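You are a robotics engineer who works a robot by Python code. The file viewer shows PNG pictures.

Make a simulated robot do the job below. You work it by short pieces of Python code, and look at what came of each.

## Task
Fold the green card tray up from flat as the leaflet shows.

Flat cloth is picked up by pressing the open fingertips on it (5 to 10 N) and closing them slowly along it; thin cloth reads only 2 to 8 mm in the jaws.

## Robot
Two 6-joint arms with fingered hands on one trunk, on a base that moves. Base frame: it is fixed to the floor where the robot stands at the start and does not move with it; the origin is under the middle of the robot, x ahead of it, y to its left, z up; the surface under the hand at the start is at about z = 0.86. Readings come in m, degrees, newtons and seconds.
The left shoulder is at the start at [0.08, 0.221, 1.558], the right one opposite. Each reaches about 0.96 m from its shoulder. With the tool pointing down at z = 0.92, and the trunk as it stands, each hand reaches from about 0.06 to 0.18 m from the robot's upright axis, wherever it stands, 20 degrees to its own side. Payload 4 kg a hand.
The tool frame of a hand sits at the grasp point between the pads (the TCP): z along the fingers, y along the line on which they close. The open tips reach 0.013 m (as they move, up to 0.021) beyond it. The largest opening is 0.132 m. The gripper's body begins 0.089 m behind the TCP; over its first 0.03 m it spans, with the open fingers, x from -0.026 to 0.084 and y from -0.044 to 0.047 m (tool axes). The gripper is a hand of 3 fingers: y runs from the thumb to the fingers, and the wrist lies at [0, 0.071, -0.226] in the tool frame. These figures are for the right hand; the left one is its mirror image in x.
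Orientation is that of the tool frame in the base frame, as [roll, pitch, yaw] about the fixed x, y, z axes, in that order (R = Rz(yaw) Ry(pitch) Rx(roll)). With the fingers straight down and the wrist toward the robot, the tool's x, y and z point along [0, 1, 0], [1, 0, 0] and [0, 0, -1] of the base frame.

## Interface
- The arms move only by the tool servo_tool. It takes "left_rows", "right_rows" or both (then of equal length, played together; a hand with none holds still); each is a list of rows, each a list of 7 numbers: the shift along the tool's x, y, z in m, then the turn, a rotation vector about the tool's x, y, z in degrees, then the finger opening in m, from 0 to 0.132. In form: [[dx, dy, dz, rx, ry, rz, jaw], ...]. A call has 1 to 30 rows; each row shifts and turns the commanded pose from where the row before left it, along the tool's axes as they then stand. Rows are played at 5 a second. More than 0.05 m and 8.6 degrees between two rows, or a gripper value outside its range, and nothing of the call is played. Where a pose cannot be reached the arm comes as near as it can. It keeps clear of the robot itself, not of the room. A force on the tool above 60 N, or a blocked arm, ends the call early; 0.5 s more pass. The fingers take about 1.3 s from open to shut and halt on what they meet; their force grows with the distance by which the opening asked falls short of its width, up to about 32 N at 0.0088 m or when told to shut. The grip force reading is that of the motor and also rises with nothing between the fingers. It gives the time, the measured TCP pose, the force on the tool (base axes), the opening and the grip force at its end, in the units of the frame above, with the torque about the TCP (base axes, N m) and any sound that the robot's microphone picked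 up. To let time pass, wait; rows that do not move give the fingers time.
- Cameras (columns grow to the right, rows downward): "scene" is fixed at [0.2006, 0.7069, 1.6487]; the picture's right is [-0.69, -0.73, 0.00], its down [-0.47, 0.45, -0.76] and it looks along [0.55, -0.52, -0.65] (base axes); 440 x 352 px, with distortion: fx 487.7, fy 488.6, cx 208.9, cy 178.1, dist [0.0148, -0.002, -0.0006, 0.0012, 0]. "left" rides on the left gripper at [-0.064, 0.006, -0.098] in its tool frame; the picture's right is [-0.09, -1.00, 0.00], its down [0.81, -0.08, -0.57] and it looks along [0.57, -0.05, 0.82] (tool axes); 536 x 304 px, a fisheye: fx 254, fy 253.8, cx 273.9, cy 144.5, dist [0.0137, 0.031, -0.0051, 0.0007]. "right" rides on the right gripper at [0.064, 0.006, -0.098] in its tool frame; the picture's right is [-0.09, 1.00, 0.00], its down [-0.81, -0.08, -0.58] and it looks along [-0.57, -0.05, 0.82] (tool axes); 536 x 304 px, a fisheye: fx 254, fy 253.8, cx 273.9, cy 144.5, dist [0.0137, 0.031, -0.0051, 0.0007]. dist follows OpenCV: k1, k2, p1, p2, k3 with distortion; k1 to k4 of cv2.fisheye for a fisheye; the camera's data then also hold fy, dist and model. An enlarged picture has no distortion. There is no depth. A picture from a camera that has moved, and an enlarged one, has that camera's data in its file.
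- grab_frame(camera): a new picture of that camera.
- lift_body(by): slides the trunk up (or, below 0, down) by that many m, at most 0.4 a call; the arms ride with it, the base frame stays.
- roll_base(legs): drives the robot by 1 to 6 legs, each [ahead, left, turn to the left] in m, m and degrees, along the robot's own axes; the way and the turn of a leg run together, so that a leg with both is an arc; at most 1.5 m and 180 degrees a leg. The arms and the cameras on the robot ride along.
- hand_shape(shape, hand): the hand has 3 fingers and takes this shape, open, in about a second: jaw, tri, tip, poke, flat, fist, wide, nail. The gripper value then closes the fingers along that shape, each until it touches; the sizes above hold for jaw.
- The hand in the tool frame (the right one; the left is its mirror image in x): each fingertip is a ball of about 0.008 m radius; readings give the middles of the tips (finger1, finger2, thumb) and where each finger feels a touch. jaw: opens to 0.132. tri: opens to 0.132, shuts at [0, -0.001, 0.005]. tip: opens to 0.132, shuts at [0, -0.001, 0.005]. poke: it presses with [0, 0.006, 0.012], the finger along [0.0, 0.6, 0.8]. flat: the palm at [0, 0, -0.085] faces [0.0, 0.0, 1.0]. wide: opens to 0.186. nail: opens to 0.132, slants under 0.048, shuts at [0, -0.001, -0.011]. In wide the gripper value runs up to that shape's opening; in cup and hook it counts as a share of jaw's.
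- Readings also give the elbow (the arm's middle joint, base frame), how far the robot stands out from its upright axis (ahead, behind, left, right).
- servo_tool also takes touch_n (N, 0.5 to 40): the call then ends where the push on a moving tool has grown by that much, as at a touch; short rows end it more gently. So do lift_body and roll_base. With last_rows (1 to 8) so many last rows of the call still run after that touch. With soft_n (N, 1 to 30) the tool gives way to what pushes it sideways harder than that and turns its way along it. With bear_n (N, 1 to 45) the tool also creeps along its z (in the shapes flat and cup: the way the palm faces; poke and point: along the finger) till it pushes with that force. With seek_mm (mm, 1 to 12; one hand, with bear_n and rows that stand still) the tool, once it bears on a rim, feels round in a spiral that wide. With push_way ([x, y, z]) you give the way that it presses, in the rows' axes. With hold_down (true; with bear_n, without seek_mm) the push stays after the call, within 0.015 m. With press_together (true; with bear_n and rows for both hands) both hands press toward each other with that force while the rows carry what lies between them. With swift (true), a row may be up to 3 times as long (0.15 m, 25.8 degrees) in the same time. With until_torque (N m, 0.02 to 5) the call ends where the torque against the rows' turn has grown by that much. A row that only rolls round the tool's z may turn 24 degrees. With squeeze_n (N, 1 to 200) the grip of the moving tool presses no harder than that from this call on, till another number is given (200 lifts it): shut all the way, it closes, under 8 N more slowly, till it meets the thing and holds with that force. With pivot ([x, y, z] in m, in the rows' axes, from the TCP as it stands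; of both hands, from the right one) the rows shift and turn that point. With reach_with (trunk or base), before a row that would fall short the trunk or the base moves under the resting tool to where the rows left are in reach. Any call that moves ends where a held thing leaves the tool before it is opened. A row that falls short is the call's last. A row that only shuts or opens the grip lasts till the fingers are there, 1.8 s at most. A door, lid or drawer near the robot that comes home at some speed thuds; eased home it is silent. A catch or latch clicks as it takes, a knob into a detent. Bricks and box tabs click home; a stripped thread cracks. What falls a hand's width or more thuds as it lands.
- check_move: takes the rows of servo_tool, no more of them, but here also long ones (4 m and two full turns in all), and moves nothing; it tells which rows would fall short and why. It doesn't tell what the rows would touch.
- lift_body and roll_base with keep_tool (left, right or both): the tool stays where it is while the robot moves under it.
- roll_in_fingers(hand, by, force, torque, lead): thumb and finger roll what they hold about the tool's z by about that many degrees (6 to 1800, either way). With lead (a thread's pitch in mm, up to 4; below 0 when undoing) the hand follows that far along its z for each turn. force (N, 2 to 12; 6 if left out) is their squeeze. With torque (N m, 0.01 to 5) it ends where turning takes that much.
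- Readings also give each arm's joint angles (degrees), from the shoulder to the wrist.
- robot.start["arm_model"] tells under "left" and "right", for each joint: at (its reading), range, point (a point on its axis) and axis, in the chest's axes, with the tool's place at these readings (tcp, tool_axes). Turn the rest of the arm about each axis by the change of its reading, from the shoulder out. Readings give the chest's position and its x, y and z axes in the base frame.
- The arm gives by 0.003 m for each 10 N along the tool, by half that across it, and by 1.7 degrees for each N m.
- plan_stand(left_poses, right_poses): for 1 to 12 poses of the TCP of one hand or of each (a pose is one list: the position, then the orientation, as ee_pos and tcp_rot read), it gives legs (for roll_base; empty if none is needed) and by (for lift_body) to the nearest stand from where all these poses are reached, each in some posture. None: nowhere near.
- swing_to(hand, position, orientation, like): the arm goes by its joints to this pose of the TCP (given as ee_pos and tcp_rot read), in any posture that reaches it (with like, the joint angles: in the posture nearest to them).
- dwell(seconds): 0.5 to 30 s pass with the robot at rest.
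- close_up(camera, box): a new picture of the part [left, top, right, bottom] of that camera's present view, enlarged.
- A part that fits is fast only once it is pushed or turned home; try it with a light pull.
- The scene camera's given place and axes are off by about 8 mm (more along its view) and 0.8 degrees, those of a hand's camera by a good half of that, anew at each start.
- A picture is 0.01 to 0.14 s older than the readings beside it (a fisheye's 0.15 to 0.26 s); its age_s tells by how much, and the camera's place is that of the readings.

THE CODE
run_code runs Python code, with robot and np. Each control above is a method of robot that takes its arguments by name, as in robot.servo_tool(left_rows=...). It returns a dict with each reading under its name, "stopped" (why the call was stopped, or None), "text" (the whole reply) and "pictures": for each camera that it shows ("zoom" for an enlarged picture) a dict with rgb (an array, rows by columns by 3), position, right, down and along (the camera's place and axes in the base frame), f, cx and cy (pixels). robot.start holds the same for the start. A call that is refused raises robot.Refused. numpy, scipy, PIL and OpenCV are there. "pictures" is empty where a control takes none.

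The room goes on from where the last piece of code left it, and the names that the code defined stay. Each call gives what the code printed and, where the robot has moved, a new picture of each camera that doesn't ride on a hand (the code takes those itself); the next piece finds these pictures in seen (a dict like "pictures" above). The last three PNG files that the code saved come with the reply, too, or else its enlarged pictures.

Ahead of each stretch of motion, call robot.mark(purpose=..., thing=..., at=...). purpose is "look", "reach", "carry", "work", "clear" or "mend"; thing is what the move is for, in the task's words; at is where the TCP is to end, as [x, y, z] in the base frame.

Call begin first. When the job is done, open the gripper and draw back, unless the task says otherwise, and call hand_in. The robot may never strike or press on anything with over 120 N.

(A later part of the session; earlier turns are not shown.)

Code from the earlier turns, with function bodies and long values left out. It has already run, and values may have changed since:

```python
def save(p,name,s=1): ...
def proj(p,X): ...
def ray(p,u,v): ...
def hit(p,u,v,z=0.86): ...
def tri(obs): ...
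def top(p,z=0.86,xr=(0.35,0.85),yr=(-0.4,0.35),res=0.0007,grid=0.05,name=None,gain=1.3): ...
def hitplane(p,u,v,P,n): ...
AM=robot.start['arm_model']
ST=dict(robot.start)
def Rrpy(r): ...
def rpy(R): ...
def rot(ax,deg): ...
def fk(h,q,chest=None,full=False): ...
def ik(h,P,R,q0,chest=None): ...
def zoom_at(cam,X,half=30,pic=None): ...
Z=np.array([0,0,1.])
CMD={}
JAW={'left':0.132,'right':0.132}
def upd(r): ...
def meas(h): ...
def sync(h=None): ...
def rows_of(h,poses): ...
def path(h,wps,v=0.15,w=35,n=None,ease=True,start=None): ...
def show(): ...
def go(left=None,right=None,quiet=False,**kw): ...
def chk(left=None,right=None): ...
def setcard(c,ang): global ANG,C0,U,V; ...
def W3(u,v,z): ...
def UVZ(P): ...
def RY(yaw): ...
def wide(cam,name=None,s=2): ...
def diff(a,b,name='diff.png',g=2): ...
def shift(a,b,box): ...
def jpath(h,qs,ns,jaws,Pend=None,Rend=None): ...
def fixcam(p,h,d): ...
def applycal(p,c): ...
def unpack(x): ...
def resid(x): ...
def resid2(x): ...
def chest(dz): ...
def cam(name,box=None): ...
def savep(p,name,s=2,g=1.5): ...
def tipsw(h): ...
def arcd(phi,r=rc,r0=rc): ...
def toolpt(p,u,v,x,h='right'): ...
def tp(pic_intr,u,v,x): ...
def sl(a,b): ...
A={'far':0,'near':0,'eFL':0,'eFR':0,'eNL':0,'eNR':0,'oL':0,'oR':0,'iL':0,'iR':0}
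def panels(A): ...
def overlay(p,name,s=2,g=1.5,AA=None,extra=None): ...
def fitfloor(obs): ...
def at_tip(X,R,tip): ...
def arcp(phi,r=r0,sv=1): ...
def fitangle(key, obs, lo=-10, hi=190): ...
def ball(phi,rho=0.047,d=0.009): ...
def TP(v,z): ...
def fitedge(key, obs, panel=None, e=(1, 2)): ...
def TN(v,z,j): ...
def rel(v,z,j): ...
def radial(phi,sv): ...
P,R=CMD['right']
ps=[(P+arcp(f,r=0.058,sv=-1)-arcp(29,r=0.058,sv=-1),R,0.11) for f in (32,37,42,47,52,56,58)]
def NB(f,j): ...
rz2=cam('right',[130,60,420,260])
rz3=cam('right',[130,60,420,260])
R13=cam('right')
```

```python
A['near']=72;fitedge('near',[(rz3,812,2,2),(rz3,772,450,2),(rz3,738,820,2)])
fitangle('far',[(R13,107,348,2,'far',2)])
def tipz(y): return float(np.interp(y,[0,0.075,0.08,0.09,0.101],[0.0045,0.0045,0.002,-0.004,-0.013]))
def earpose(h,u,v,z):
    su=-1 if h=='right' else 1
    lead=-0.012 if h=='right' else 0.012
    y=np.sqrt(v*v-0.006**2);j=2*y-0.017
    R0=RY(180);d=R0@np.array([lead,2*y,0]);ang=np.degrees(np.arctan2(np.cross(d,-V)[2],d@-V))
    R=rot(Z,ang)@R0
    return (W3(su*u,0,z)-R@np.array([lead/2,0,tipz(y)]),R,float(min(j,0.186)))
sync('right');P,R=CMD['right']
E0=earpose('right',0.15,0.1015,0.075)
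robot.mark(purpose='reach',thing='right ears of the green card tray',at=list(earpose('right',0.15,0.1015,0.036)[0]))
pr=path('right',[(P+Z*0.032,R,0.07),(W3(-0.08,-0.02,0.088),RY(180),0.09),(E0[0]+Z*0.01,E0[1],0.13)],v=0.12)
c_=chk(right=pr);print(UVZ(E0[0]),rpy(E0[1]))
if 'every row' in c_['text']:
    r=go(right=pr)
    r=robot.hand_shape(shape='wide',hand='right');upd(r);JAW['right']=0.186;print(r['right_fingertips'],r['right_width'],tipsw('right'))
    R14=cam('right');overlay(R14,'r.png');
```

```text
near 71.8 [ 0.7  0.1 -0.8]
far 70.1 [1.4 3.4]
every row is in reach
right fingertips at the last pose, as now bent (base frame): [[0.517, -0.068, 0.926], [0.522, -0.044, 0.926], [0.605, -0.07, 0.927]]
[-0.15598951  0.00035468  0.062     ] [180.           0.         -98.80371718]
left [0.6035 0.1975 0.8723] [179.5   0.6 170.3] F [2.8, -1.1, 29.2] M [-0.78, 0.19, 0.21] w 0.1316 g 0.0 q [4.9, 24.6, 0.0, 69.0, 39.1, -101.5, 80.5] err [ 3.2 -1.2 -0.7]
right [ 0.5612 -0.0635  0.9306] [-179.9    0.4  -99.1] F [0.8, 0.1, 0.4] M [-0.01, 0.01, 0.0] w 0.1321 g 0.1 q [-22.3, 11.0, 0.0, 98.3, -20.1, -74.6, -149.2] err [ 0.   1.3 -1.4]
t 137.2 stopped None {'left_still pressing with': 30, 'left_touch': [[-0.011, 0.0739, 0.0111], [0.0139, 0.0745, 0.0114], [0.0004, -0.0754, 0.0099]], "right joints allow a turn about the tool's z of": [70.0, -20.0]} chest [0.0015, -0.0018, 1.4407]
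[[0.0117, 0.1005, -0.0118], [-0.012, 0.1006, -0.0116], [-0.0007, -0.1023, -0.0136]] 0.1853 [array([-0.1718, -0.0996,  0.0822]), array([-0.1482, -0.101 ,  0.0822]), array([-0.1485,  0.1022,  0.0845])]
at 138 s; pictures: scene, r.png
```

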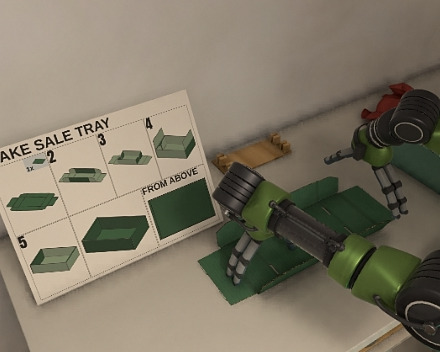

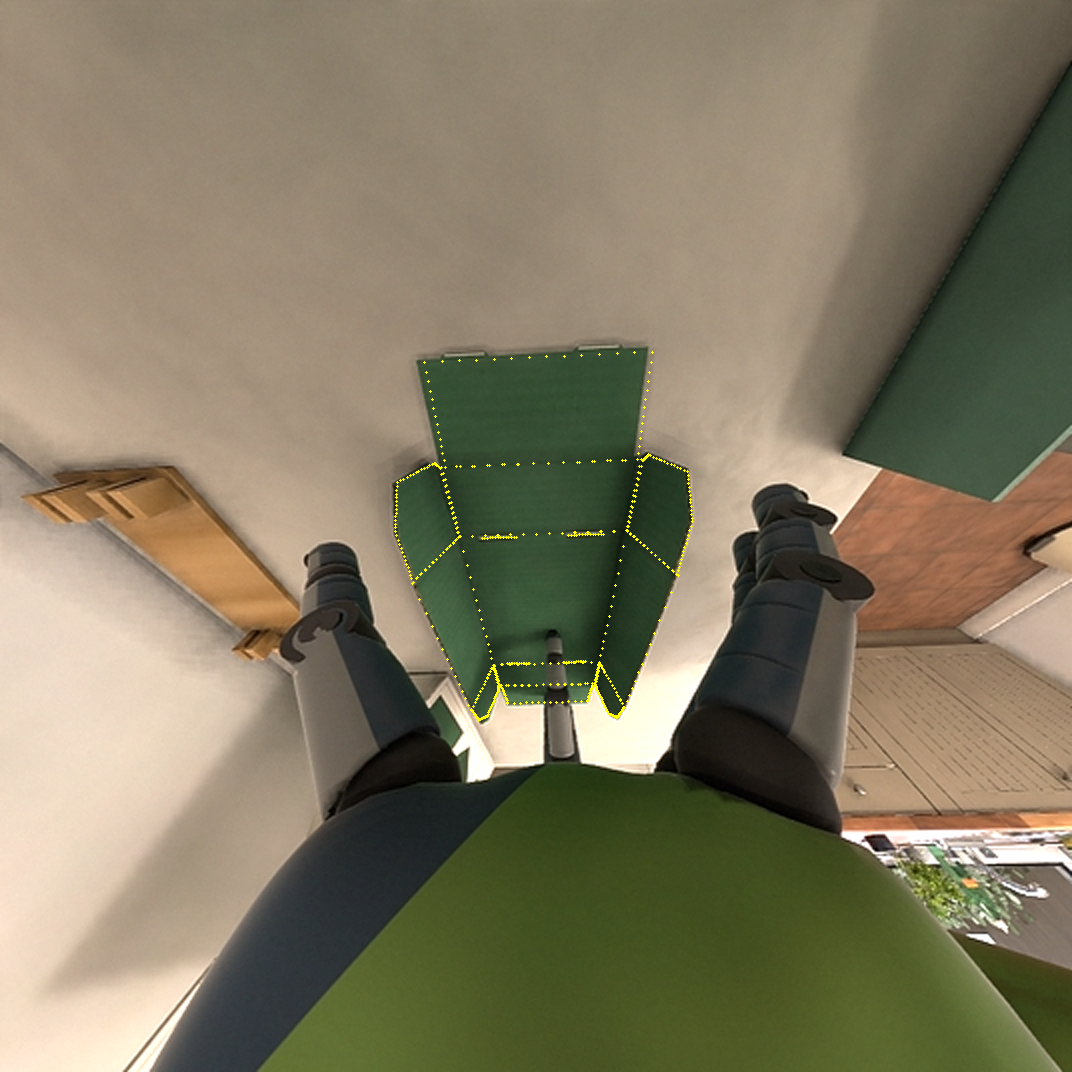

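```python
robot.mark(purpose='work',thing='right ears of the green card tray',at=list(earpose('right',0.066,0.05,0.038)[0]))
wp=[(0.15,0.1015,0.066),(0.15,0.1015,0.05),(0.15,0.099,0.039),(0.15,0.090,0.036),(0.15,0.080,0.036),(0.148,0.070,0.036),(0.144,0.060,0.036),(0.138,0.051,0.036),(0.130,0.044,0.037),(0.120,0.040,0.038),(0.113,0.038,0.038)]
ps=[earpose('right',*w) for w in wp]
try:
    r=go(right=ps)
except robot.Refused as e: print('refused',e)
print(tipsw('right'))
A['eFR']=A['eNR']=90
rz2=cam('right',[100,40,450,280]);overlay(rz2,'rz.png');
```

```text
left [0.603  0.1977 0.8724] [179.5   0.7 169.9] F [0.9, 0.3, 31.0] M [-0.88, 0.22, -0.04] w 0.1317 g 0.1 q [4.9, 24.6, 0.0, 69.0, 39.1, -101.8, 80.2] err [ 2.7 -1.  -0.6]
right [ 0.5732 -0.0259  0.902 ] [-179.3    0.3  -93.3] F [7.0, -1.4, 2.6] M [-0.02, -0.15, -0.01] w 0.0392 g 16.0 q [-25.4, 13.2, 0.0, 90.5, -19.6, -67.8, -149.6] err [ 3.6  2.8 -0.5]
t 140.8 stopped None {'left_still pressing with': 30, 'left_touch': [[-0.0109, 0.0744, 0.0106], [0.0122, 0.076, 0.0109], [0.0003, -0.0753, 0.0103]], 'right_touch': [None, None, [0.0, -0.0268, 0.0102]], "right joints allow a turn about the tool's z of": [90.0, -10.0]} chest [0.0019, -0.0016, 1.4408]
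[array([-0.1294, -0.0108,  0.0406]), array([-0.1079, -0.024 ,  0.0378]), array([-0.1108,  0.0343,  0.0376])]
at 141 s; pictures: scene, rz.png
```

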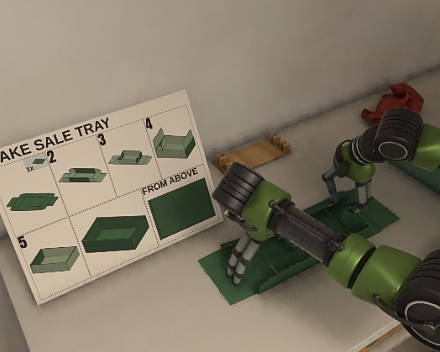

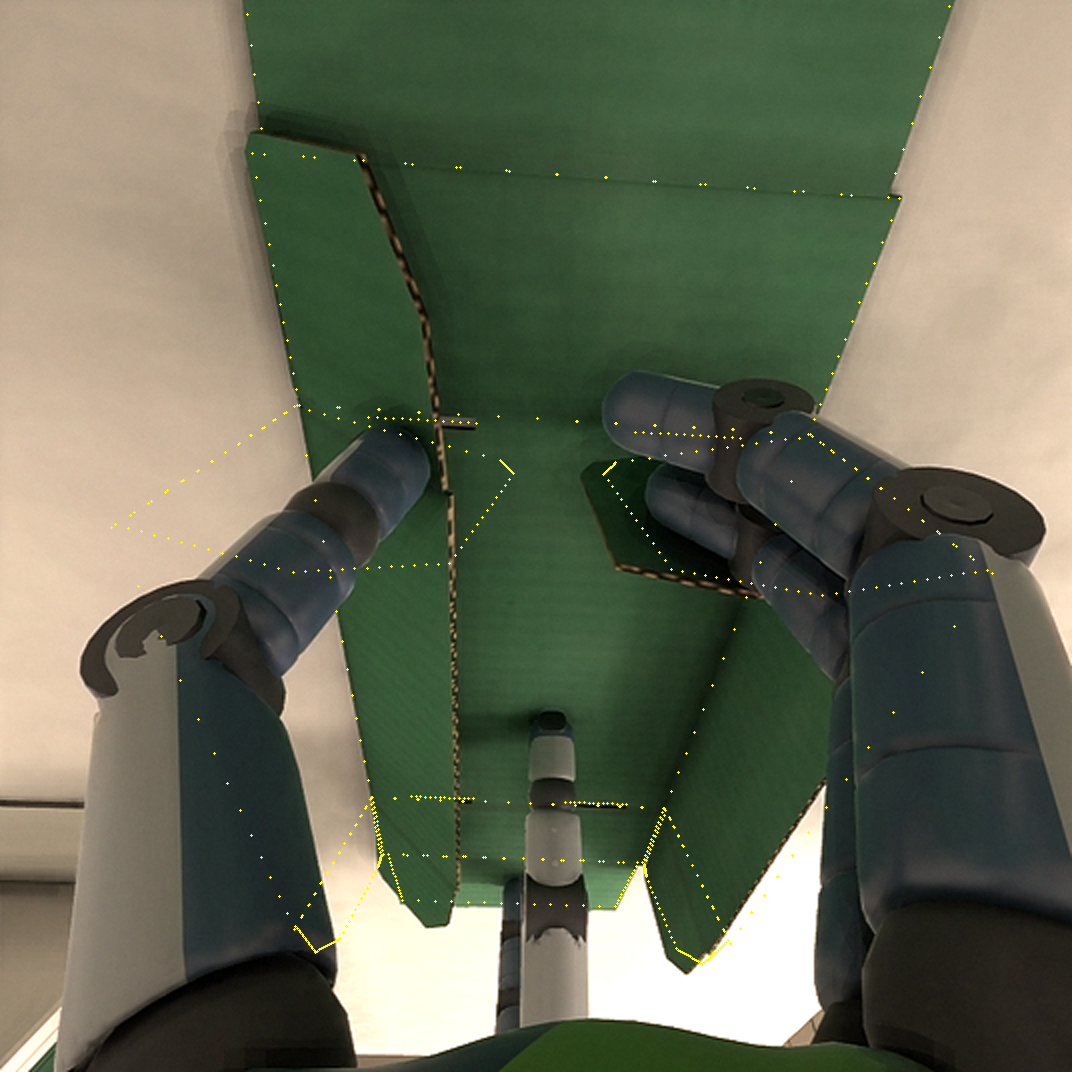

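```python
print(ST['right_fingertips'],ps[-1][2])
robot.mark(purpose='mend',thing='right ears of the green card tray',at=list(earpose('right',0.159,0.096,0.016)[0]))
wp=[(0.122,0.05,0.044),(0.135,0.064,0.046),(0.148,0.078,0.044),(0.156,0.090,0.038),(0.159,0.098,0.028),(0.159,0.098,0.018)]
ps=[earpose('right',*w) for w in wp]
r=go(right=ps);print(ps[-1][2],ST['right_fingertips'],tipsw('right'))
A['eFR']=0;A['eNR']=50;A['far']=76
rz2=cam('right');overlay(rz2,'rz.png');
```

```text
[[0.0115, 0.0167, 0.0011], [-0.0118, 0.0265, 0.0039], [0.0001, -0.0307, 0.0048]] 0.058046652157174874
left [0.6027 0.198  0.8733] [179.5   0.5 169.5] F [-1.0, 1.0, 29.7] M [-0.74, 0.21, -0.11] w 0.132 g 0.1 q [4.9, 24.8, 0.0, 68.7, 39.0, -102.0, 80.0] err [ 2.4 -0.7  0.3]
right [ 0.5588 -0.0714  0.8656] [179.7   0.5 -98.9] F [0.3, -0.1, 0.1] M [0.07, 0.01, -0.02] w 0.1784 g 0.0 q [-21.3, 9.1, 0.0, 89.8, -20.5, -64.6, -146.6] err [-0.5  2.2 -2. ]
t 143.1 stopped None {'left_still pressing with': 30, 'left_touch': [[-0.0112, 0.0742, 0.0125], [0.0118, 0.0743, 0.0125], [-0.0001, -0.0755, 0.0102]], "right joints allow a turn about the tool's z of": [90.0, -20.0]} chest [-0.0002, -0.0008, 1.4398]
0.17863230817019976 [[0.013, 0.1002, -0.011], [-0.0118, 0.0965, -0.0094], [0.0002, -0.0989, -0.0109]] [array([-0.1818, -0.0998,  0.017 ]), array([-0.1568, -0.0975,  0.0156]), array([-0.1576,  0.0983,  0.016 ])]
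at 143 s; pictures: scene, rz.png
```

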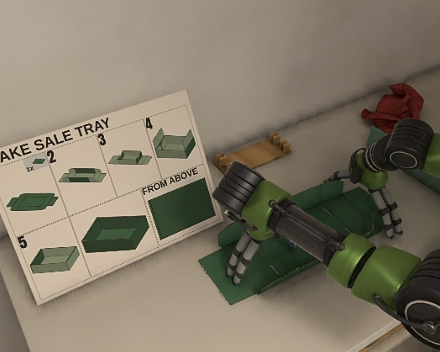

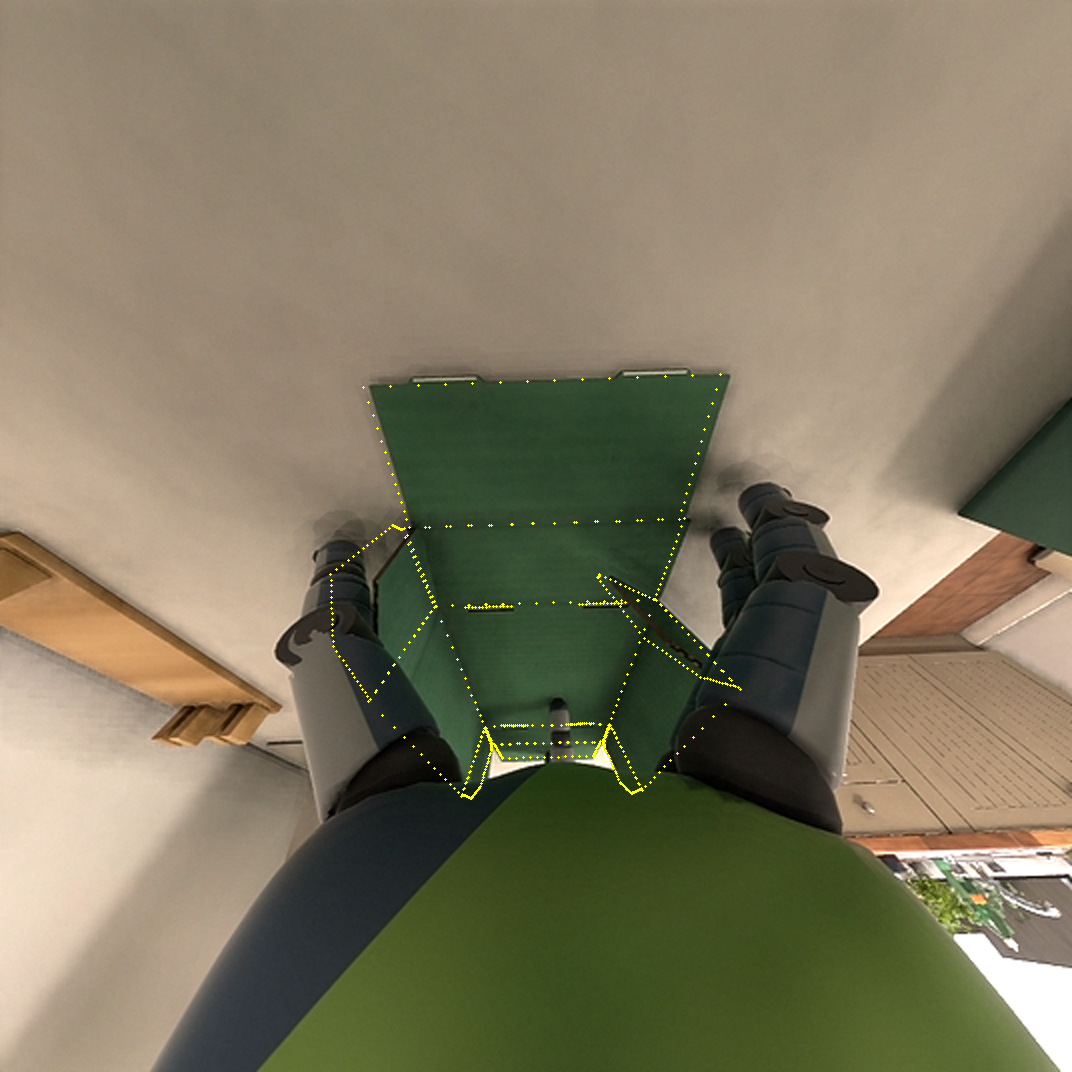

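```python
robot.mark(purpose='work',thing='right ears of the green card tray',at=list(earpose('right',0.066,0.05,0.038)[0]))
wp=[(0.162,0.092,0.016),(0.162,0.084,0.015),(0.160,0.076,0.015),(0.157,0.068,0.016),(0.153,0.061,0.018),(0.149,0.055,0.02)]
ps=[earpose('right',*w) for w in wp]
r=go(right=ps);print(ps[-1][2],ST['right_fingertips'],tipsw('right'))
A['eFR']=35;A['eNR']=52;A['far']=88
rz2=cam('right',[100,40,450,280]);overlay(rz2,'rz.png');
```

```text
left [0.6028 0.1982 0.8728] [179.5   0.5 169.5] F [-0.2, 1.9, 28.9] M [-0.83, 0.19, -0.16] w 0.1305 g 0.1 q [4.9, 24.8, 0.0, 68.6, 39.0, -102.0, 80.0] err [ 2.5 -0.5 -0.2]
right [ 0.5623 -0.0619  0.884 ] [-179.9    0.4  -96.3] F [0.6, -0.3, 0.3] M [0.01, -0.01, 0.04] w 0.0357 g 20.9 q [-21.9, 9.7, 0.0, 91.9, -19.0, -66.2, -149.5] err [ 0.6  1.9 -0.5]
t 144.9 stopped None {'left_still pressing with': 30, 'left_touch': [[-0.0114, 0.0739, 0.0114], [0.0128, 0.0759, 0.0106], [0.0001, -0.076, 0.0101]], 'right_touch': [None, None, [-0.0074, -0.0198, 0.0047]], "right joints allow a turn about the tool's z of": [90.0, -10.0]} chest [0.0002, -0.0006, 1.44]
0.09234349546269316 [[0.0116, 0.0346, 0.0074], [-0.0122, 0.0325, 0.0071], [0.0006, -0.0244, 0.0042]] [array([-0.168 , -0.0324,  0.0165]), array([-0.1441, -0.0327,  0.0169]), array([-0.151 ,  0.0252,  0.0198])]
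at 145 s; pictures: scene, rz.png
```

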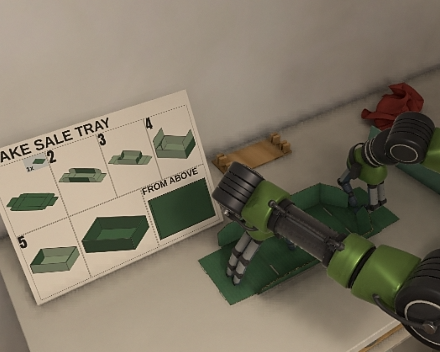

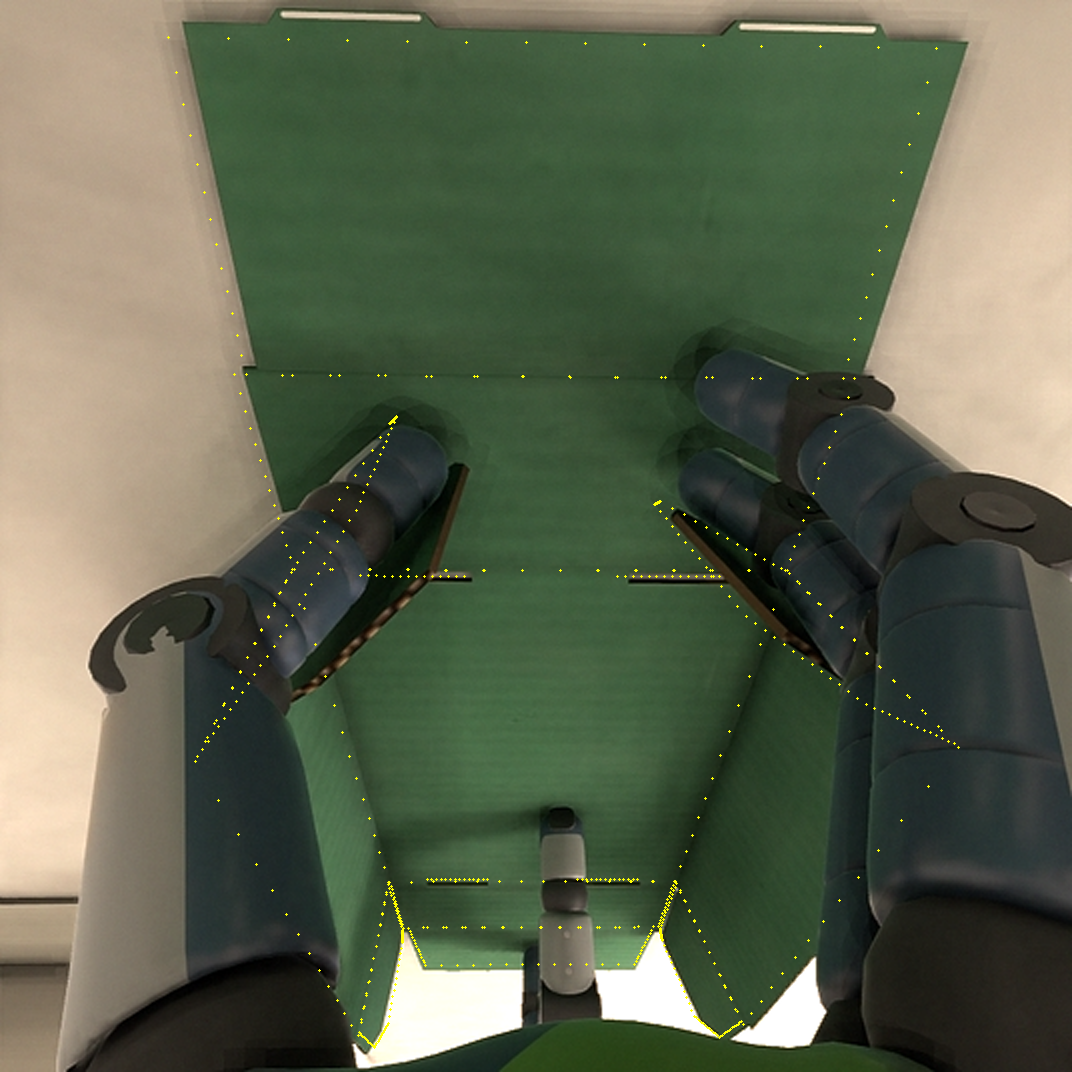

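```python
wp=[(0.147,0.0575,0.026),(0.143,0.0575,0.030),(0.133,0.0575,0.033),(0.121,0.0575,0.035),(0.109,0.0575,0.036),(0.097,0.0575,0.036),(0.087,0.0575,0.036),(0.080,0.0575,0.036),(0.077,0.0575,0.036),(0.077,0.0575,0.036)]
ps=[earpose('right',*w) for w in wp]
r=go(right=ps);print(ps[-1][2],ST['right_fingertips'],tipsw('right'))
A['eFR']=150;A['eNR']=150;A['far']=72
rz2=cam('right');overlay(rz2,'rz.png')
sz=cam('scene',[300,165,400,245]);overlay(sz,'sz.png',2.5);
```

```text
left [0.6027 0.1981 0.873 ] [179.4   0.5 169.7] F [-0.8, 1.4, 29.7] M [-0.85, 0.15, -0.13] w 0.1318 g 0.0 q [4.9, 24.8, 0.0, 68.7, 38.9, -101.9, 80.1] err [ 2.4 -0.6  0. ]
right [0.5762 0.0086 0.8995] [-179.9    0.4  -96.3] F [0.1, -0.6, -0.8] M [-0.02, 0.0, 0.03] w 0.0977 g 0.0 q [-28.9, 16.7, 0.0, 85.2, -23.0, -68.9, -142.7] err [-0.6  2.1 -1. ]
t 147.5 stopped None {'left_still pressing with': 30, 'left_touch': [[-0.012, 0.0739, 0.0106], [0.0117, 0.0745, 0.0113], [-0.0004, -0.076, 0.0098]], 'right_touch': [None, [-0.0162, 0.0657, 0.0077], [-0.0051, -0.0637, 0.0131]], "right joints allow a turn about the tool's z of": [90.0, -20.0]} chest [0.0001, -0.0006, 1.44]
0.09737219941926448 [[0.0124, 0.0566, 0.0051], [-0.0122, 0.057, 0.0048], [-0.0004, -0.0577, 0.0039]] [array([-0.0992, -0.0555,  0.0342]), array([-0.0748, -0.0584,  0.0347]), array([-0.0747,  0.0569,  0.0357])]
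at 148 s; pictures: scene, rz.png, sz.png
```

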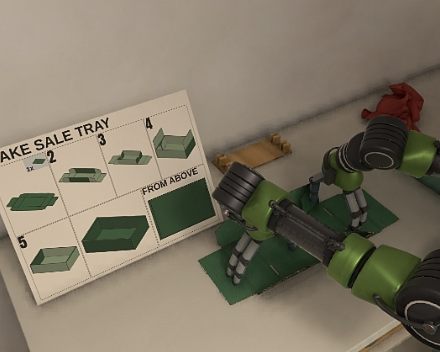

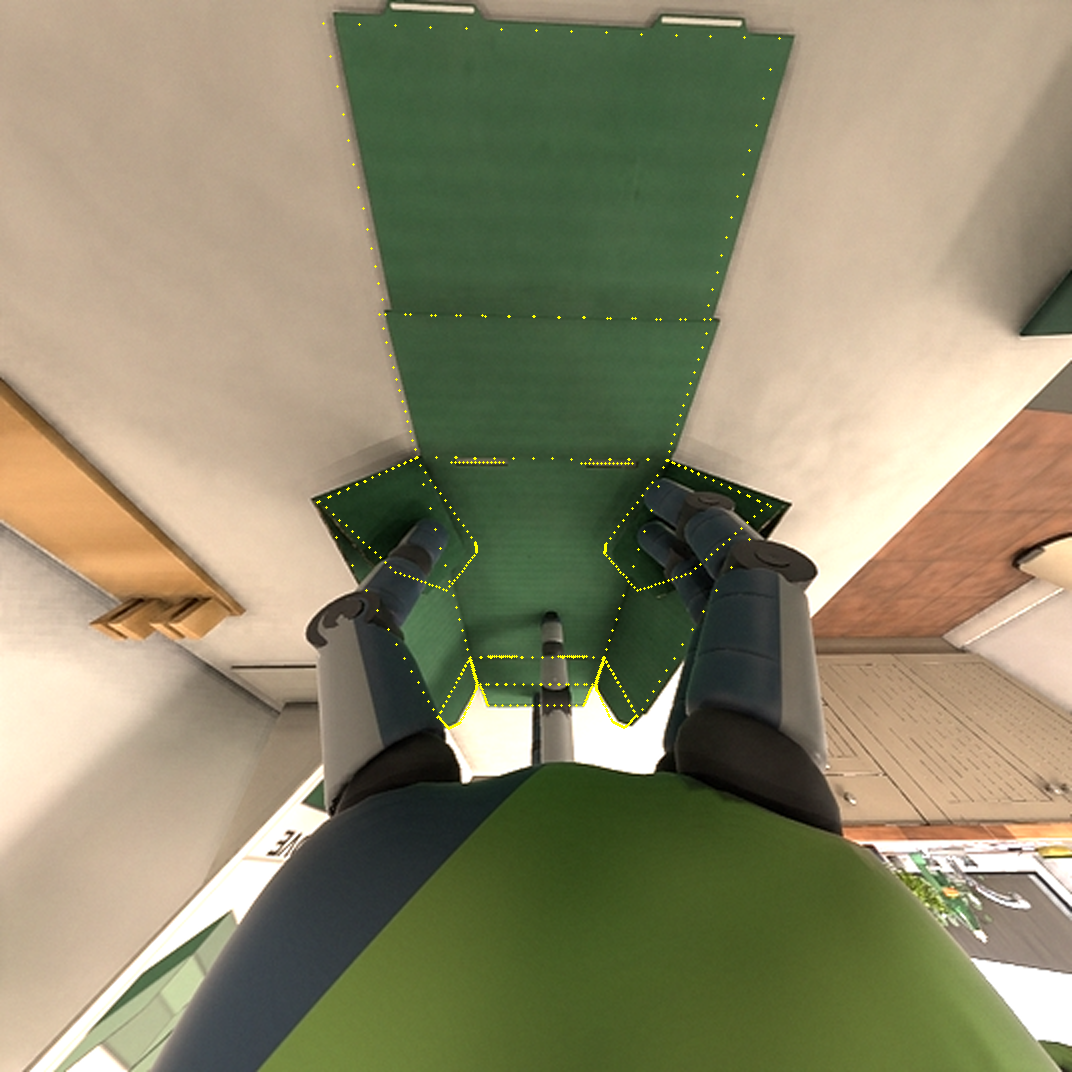

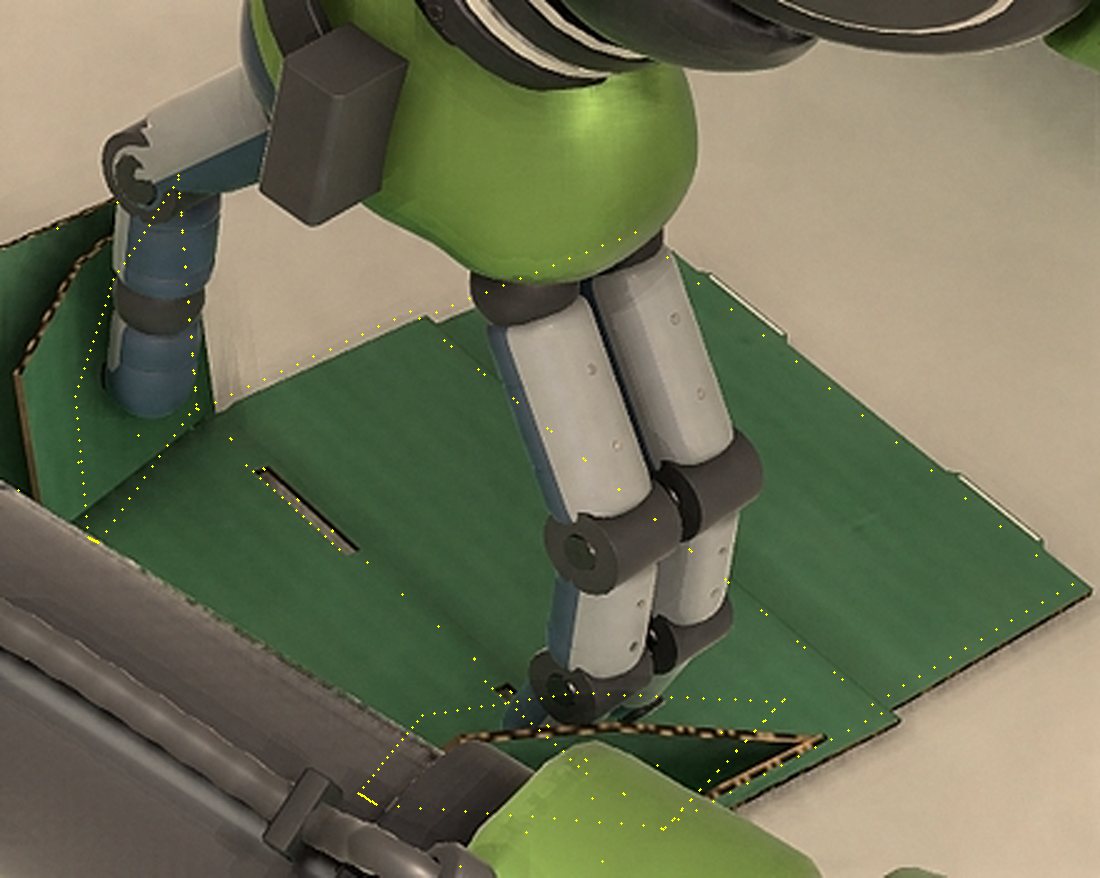

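```python
print('PIP f1',toolpt(rz2,772/2,558/2,0.0235),'thumb',toolpt(rz2,345/2,606/2,0.011))
sync('right');P,R=CMD['right']
robot.mark(purpose='clear',thing='right ears of the green card tray',at=list(P+Z*0.05))
JH=0.084
r=go(right=path('right',[(P+Z*0.028-U*0.004,R,0.0975),(W3(-0.075,0,0.088),RY(180),0.0975)],n=5))
A['eFR']=A['eNR']=80
rz2=cam('right');overlay(rz2,'r.png')
rz3=cam('right',[130,20,420,220]);overlay(rz3,'rz.png');
```

```text
PIP f1 [ 23.5  55.6 -54.4] thumb [ 11.  -62.7 -49.1]
left [0.6027 0.1978 0.8728] [179.5   0.5 169.7] F [-1.3, -0.8, 28.4] M [-0.78, 0.22, -0.1] w 0.1303 g 0.1 q [4.9, 24.8, 0.0, 68.7, 39.0, -102.0, 80.1] err [ 2.4 -0.9 -0.2]
right [0.5787 0.0138 0.9488] [ 179.9   -0.3 -102.1] F [-0.5, -1.2, 0.0] M [0.0, 0.02, 0.03] w 0.0981 g 0.0 q [-30.3, 19.7, 0.0, 89.1, -26.5, -78.5, -139.4] err [ 0.8 -0.7  0.8]
t 148.9 stopped None {'left_still pressing with': 30, 'left_touch': [[-0.0104, 0.0748, 0.0109], [0.012, 0.0769, 0.0112], [-0.0002, -0.0759, 0.0097]], "right joints allow a turn about the tool's z of": [70.0, -30.0]} chest [0.0003, -0.0005, 1.44]
at 149 s; pictures: scene, r.png, rz.png
```

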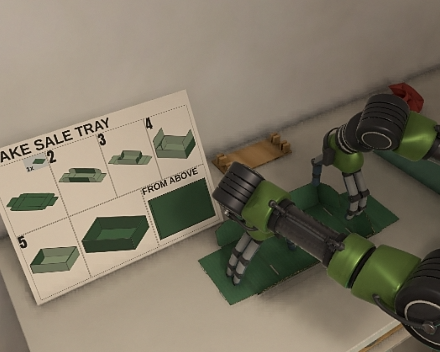

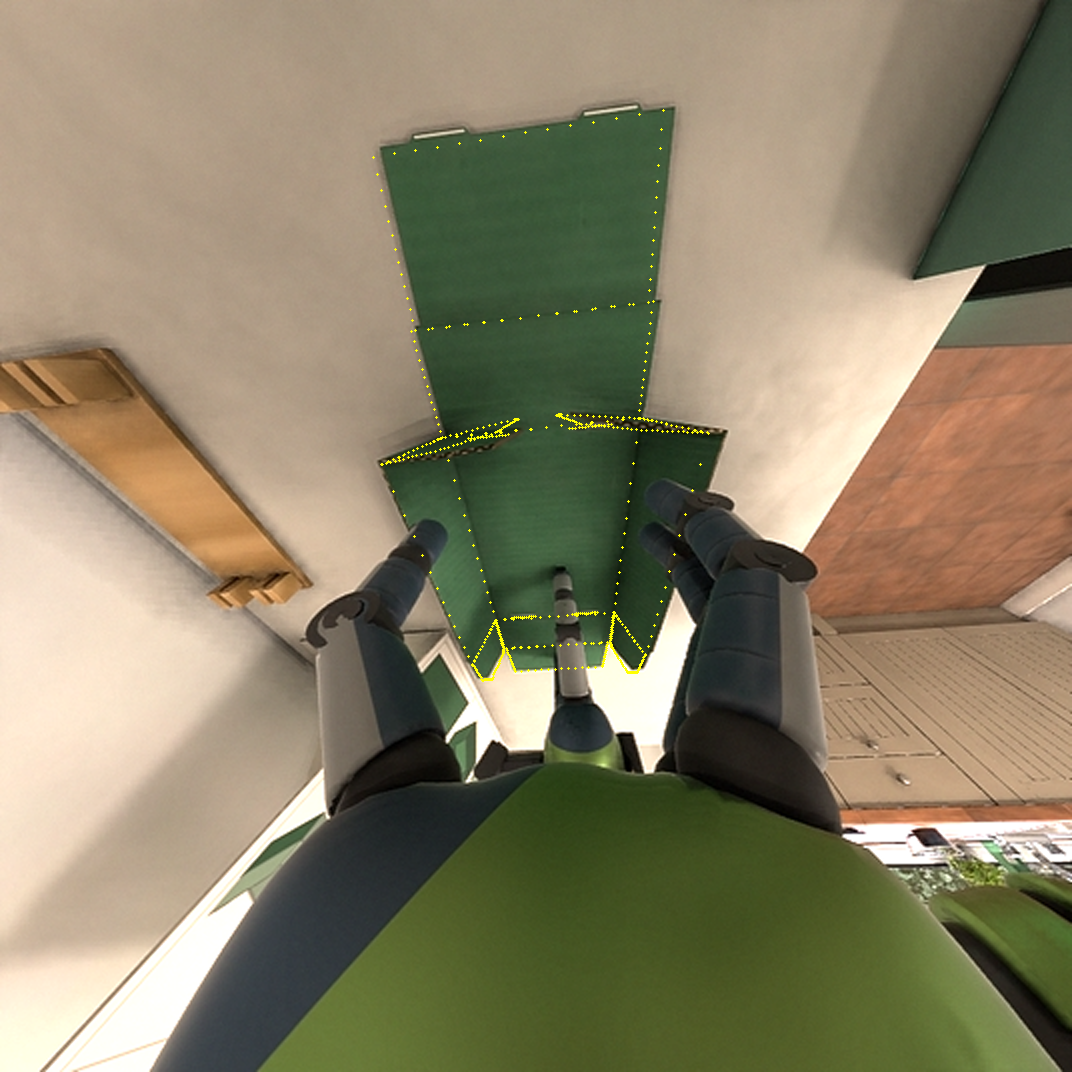

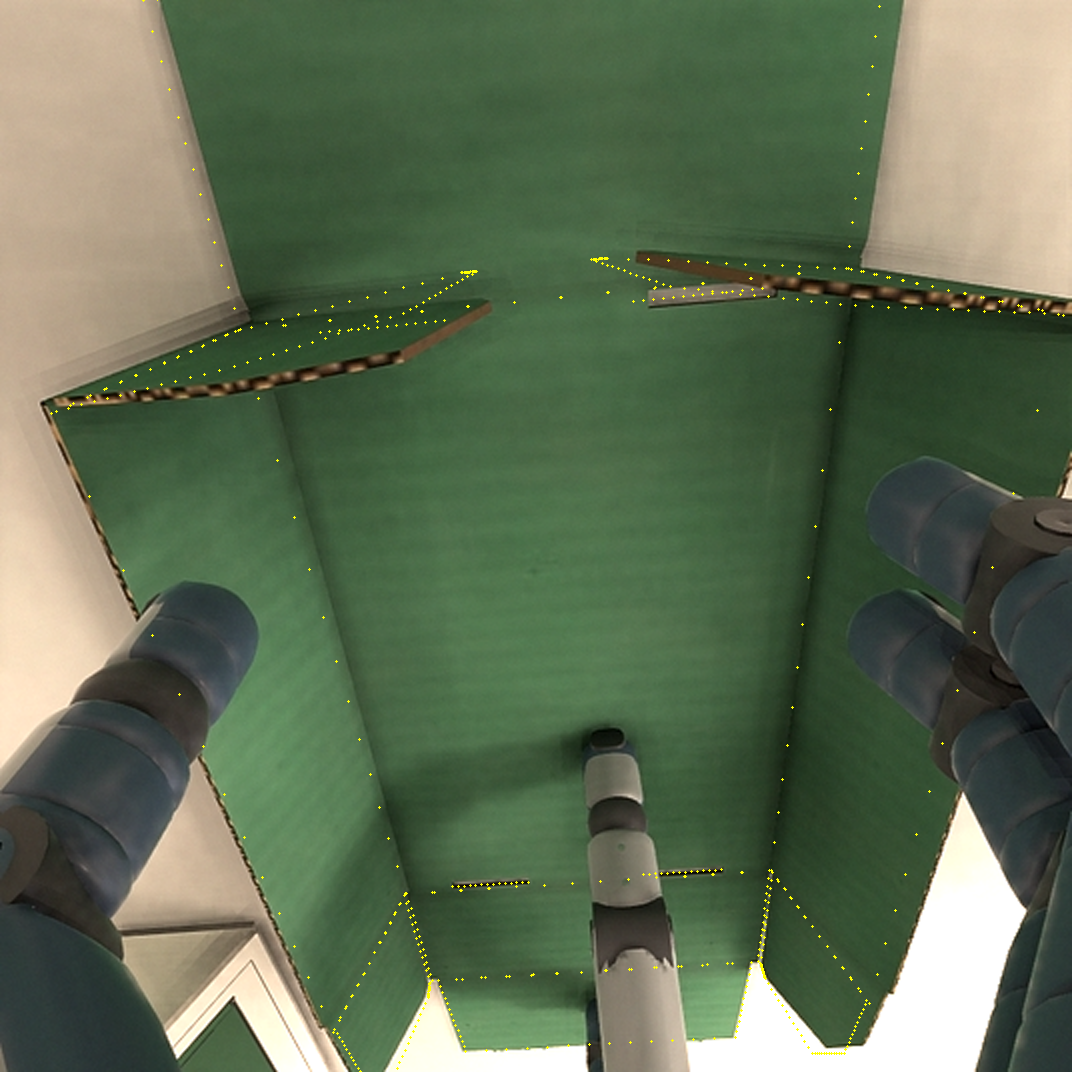

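```python
show()
print(tipsw('left'),tipsw('right'))
ps=cam('scene');pl=cam('left');pr=cam('right')
overlay(ps,'a.png',s=2);overlay(pl,'b.png',s=2);overlay(pr,'c.png',s=2)
```

```text
left [0.6027 0.1978 0.8728] [179.5   0.5 169.7] F [-1.3, -0.8, 28.4] M [-0.78, 0.22, -0.1] w 0.1303 g 0.1 q [4.9, 24.8, 0.0, 68.7, 39.0, -102.0, 80.1] err [ 2.4 -0.9 -0.2]
right [0.5787 0.0138 0.9488] [ 179.9   -0.3 -102.1] F [-0.5, -1.2, 0.0] M [0.0, 0.02, 0.03] w 0.0981 g 0.0 q [-30.3, 19.7, 0.0, 89.1, -26.5, -78.5, -139.4] err [ 0.8 -0.7  0.8]
t 148.9 stopped None {'left_still pressing with': 30, 'left_touch': [[-0.0104, 0.0748, 0.0109], [0.012, 0.0769, 0.0112], [-0.0002, -0.0759, 0.0097]], "right joints allow a turn about the tool's z of": [70.0, -30.0]} chest [0.0003, -0.0005, 1.44]
[array([ 0.1849, -0.0056,  0.0082]), array([ 0.1831, -0.0285,  0.0082]), array([ 0.0345, -0.0119,  0.0084])] [array([-0.088 , -0.0557,  0.0839]), array([-0.0634, -0.0561,  0.084 ]), array([-0.075 ,  0.0586,  0.0848])]
at 149 s; pictures: a.png, b.png, c.png
```

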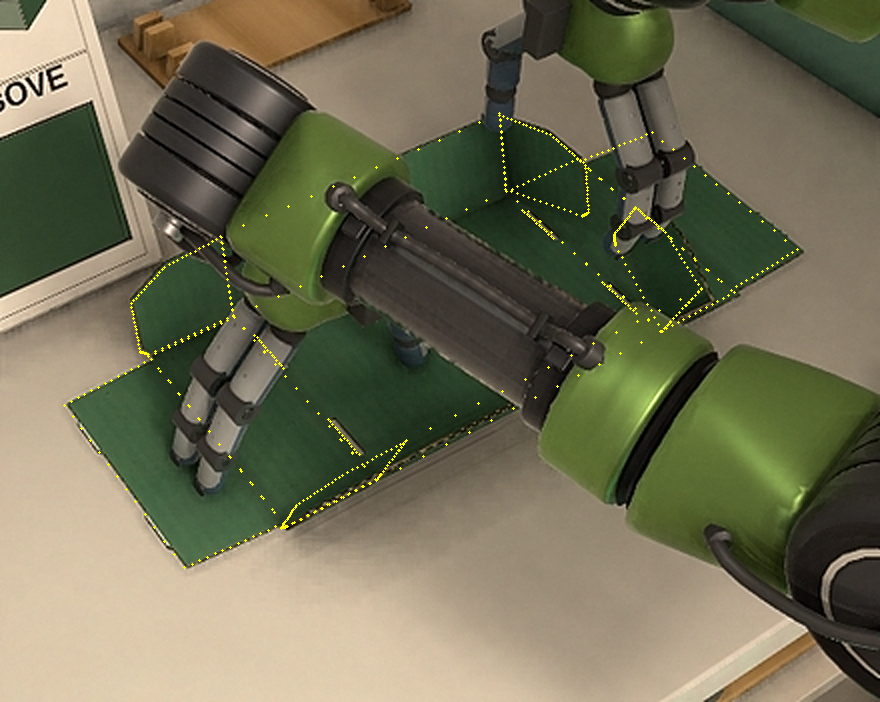

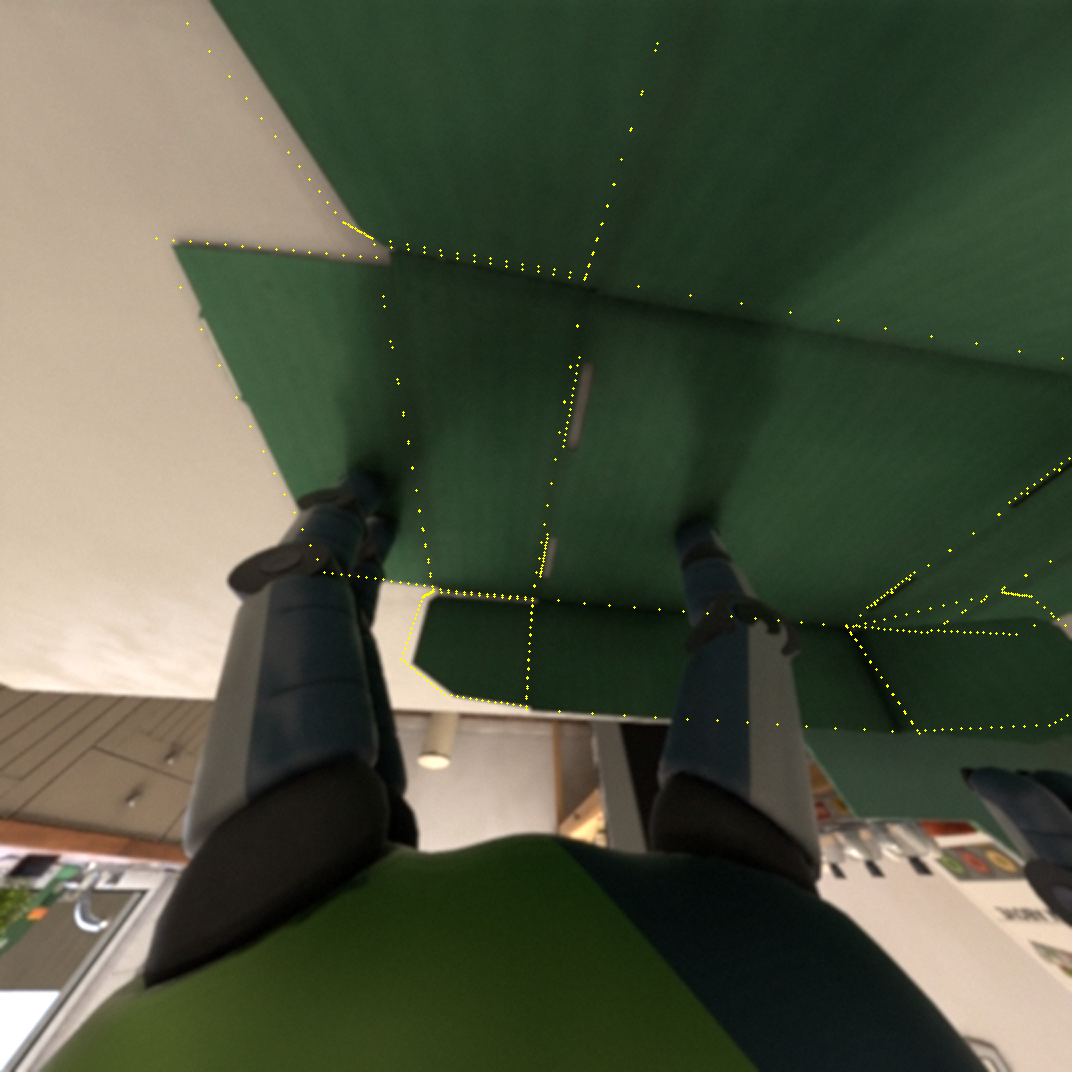

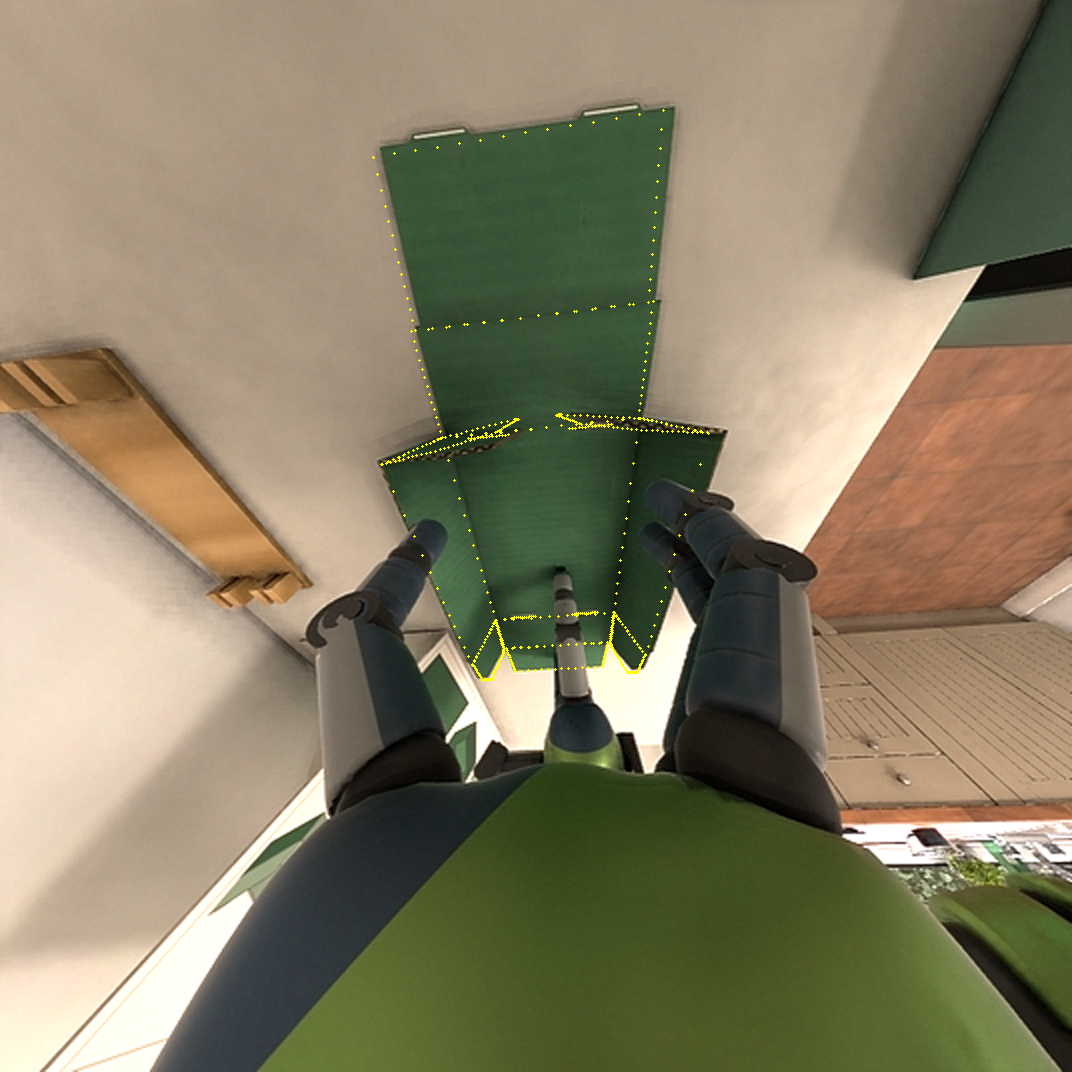

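```python
fitfloor([(pr,380,148,2,(-0.223,0.063)),(pr,675,107,2,(-0.223,-0.063)),(pr,413,328,2,(-0.1633,0.069)),(pr,661,299,2,(-0.1633,-0.069)),
(pl,172,243,2,(0.223,0.063)),(pl,589,366,2,(0.1016,0.0508)),(pl,574,449,2,(0.1016,0.0217)),(pl,553,540,2,(0.1016,-0.0217)),(pl,548,577,2,(0.1016,-0.0508)),
(ps,66,404,2,(0.223,0.063)),(ps,188,568,2,(0.223,-0.063)),(ps,803,251,2,(-0.223,-0.063))])
print(AM['left']['range'],AM['right']['range'])
for dz in(0,0.04,0.08):
  for nm,(P,R,j) in dict(a=earpose('left',0.16,0.098,0.016),b=earpose('left',0.077,0.0575,0.036),c=earpose('left',0.16,0.098,0.09)).items():
    q,e=ik('left',P,R,[5,25,0,70,39,-100,160],chest(dz));print(dz,nm,P.round(3),round(j,3),q.round(0),round(e,2))
```

```text
card [0.5911 0.0859 0.    ] -12.6 [ 0.1 -1.   0.8 -1.8 -1.8 -1.4  0.7 -1.6  0.   1.1  0.8  1.  -0.4  2.1
  1.8  0.7 -1.   2.8 -0.7 -1.6  0.6 -0.6 -1.   0.1]
[[-107.0, 107.0], [-66.0, 124.0], [0.0, 0.0], [2.0, 147.0], [-164.0, 164.0], [-115.0, 115.0], [-172.0, 172.0]] [[-107.0, 107.0], [-66.0, 124.0], [0.0, 0.0], [2.0, 147.0], [-164.0, 164.0], [-115.0, 115.0], [-172.0, 172.0]]
0 a [0.628 0.248 0.866] 0.179 [  6.  16.   0.  80.  16. -59. 155.] 0.0
0 b [0.61  0.167 0.9  ] 0.097 [ -4.  14.   0.  89.  10. -64. 164.] 0.0
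0 c [0.628 0.248 0.94 ] 0.179 [  6.  18.   0.  90.  15. -71. 158.] 0.0
0.04 a [0.628 0.248 0.866] 0.179 [  6.  17.   0.  72.  17. -53. 152.] 0.0
0.04 b [0.61  0.167 0.9  ] 0.097 [ -4.  13.   0.  83.  11. -58. 163.] 0.0
0.04 c [0.628 0.248 0.94 ] 0.179 [  6.  17.   0.  85.  15. -65. 156.] 0.0
0.08 a [0.628 0.248 0.866] 0.179 [  6.  18.   0.  64.  19. -46. 149.] 0.0
0.08 b [0.61  0.167 0.9  ] 0.097 [ -4.  14.   0.  76.  12. -51. 161.] 0.0
0.08 c [0.628 0.248 0.94 ] 0.179 [  6.  16.   0.  79.  16. -58. 154.] 0.0
at 149 s; pictures: none, as the robot has not moved
```

```python
sync()
P0,R0=CMD['left']
Pe,Re,je=earpose('left',0.16,0.098,0.016)
Lp=path('left',[(P0+[0,0,0.045],R0,0.132),(P0+[0.002,0.008,0.08],rot(Z,10)@R0,0.132),(Pe+[0,0,0.088],Re,0.132)],v=0.14,w=38)
PR=W3(-0.055,0.0,0.019)
Rp=path('right',[(W3(-0.06,0,0.07),RY(180),0.0975),(PR,RY(180),0.0975)],n=len(Lp))
print(len(Lp))
c=chk(left=Lp,right=Rp)
```

```text
15
every row is in reach
left fingertips at the last pose, as now bent (base frame): [[0.557, 0.279, 0.938], [0.55, 0.256, 0.937], [0.697, 0.226, 0.937]]
right fingertips at the last pose, as now bent (base frame): [[0.521, 0.034, 0.872], [0.526, 0.057, 0.872], [0.636, 0.02, 0.874]]
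at 149 s; pictures: scene
```

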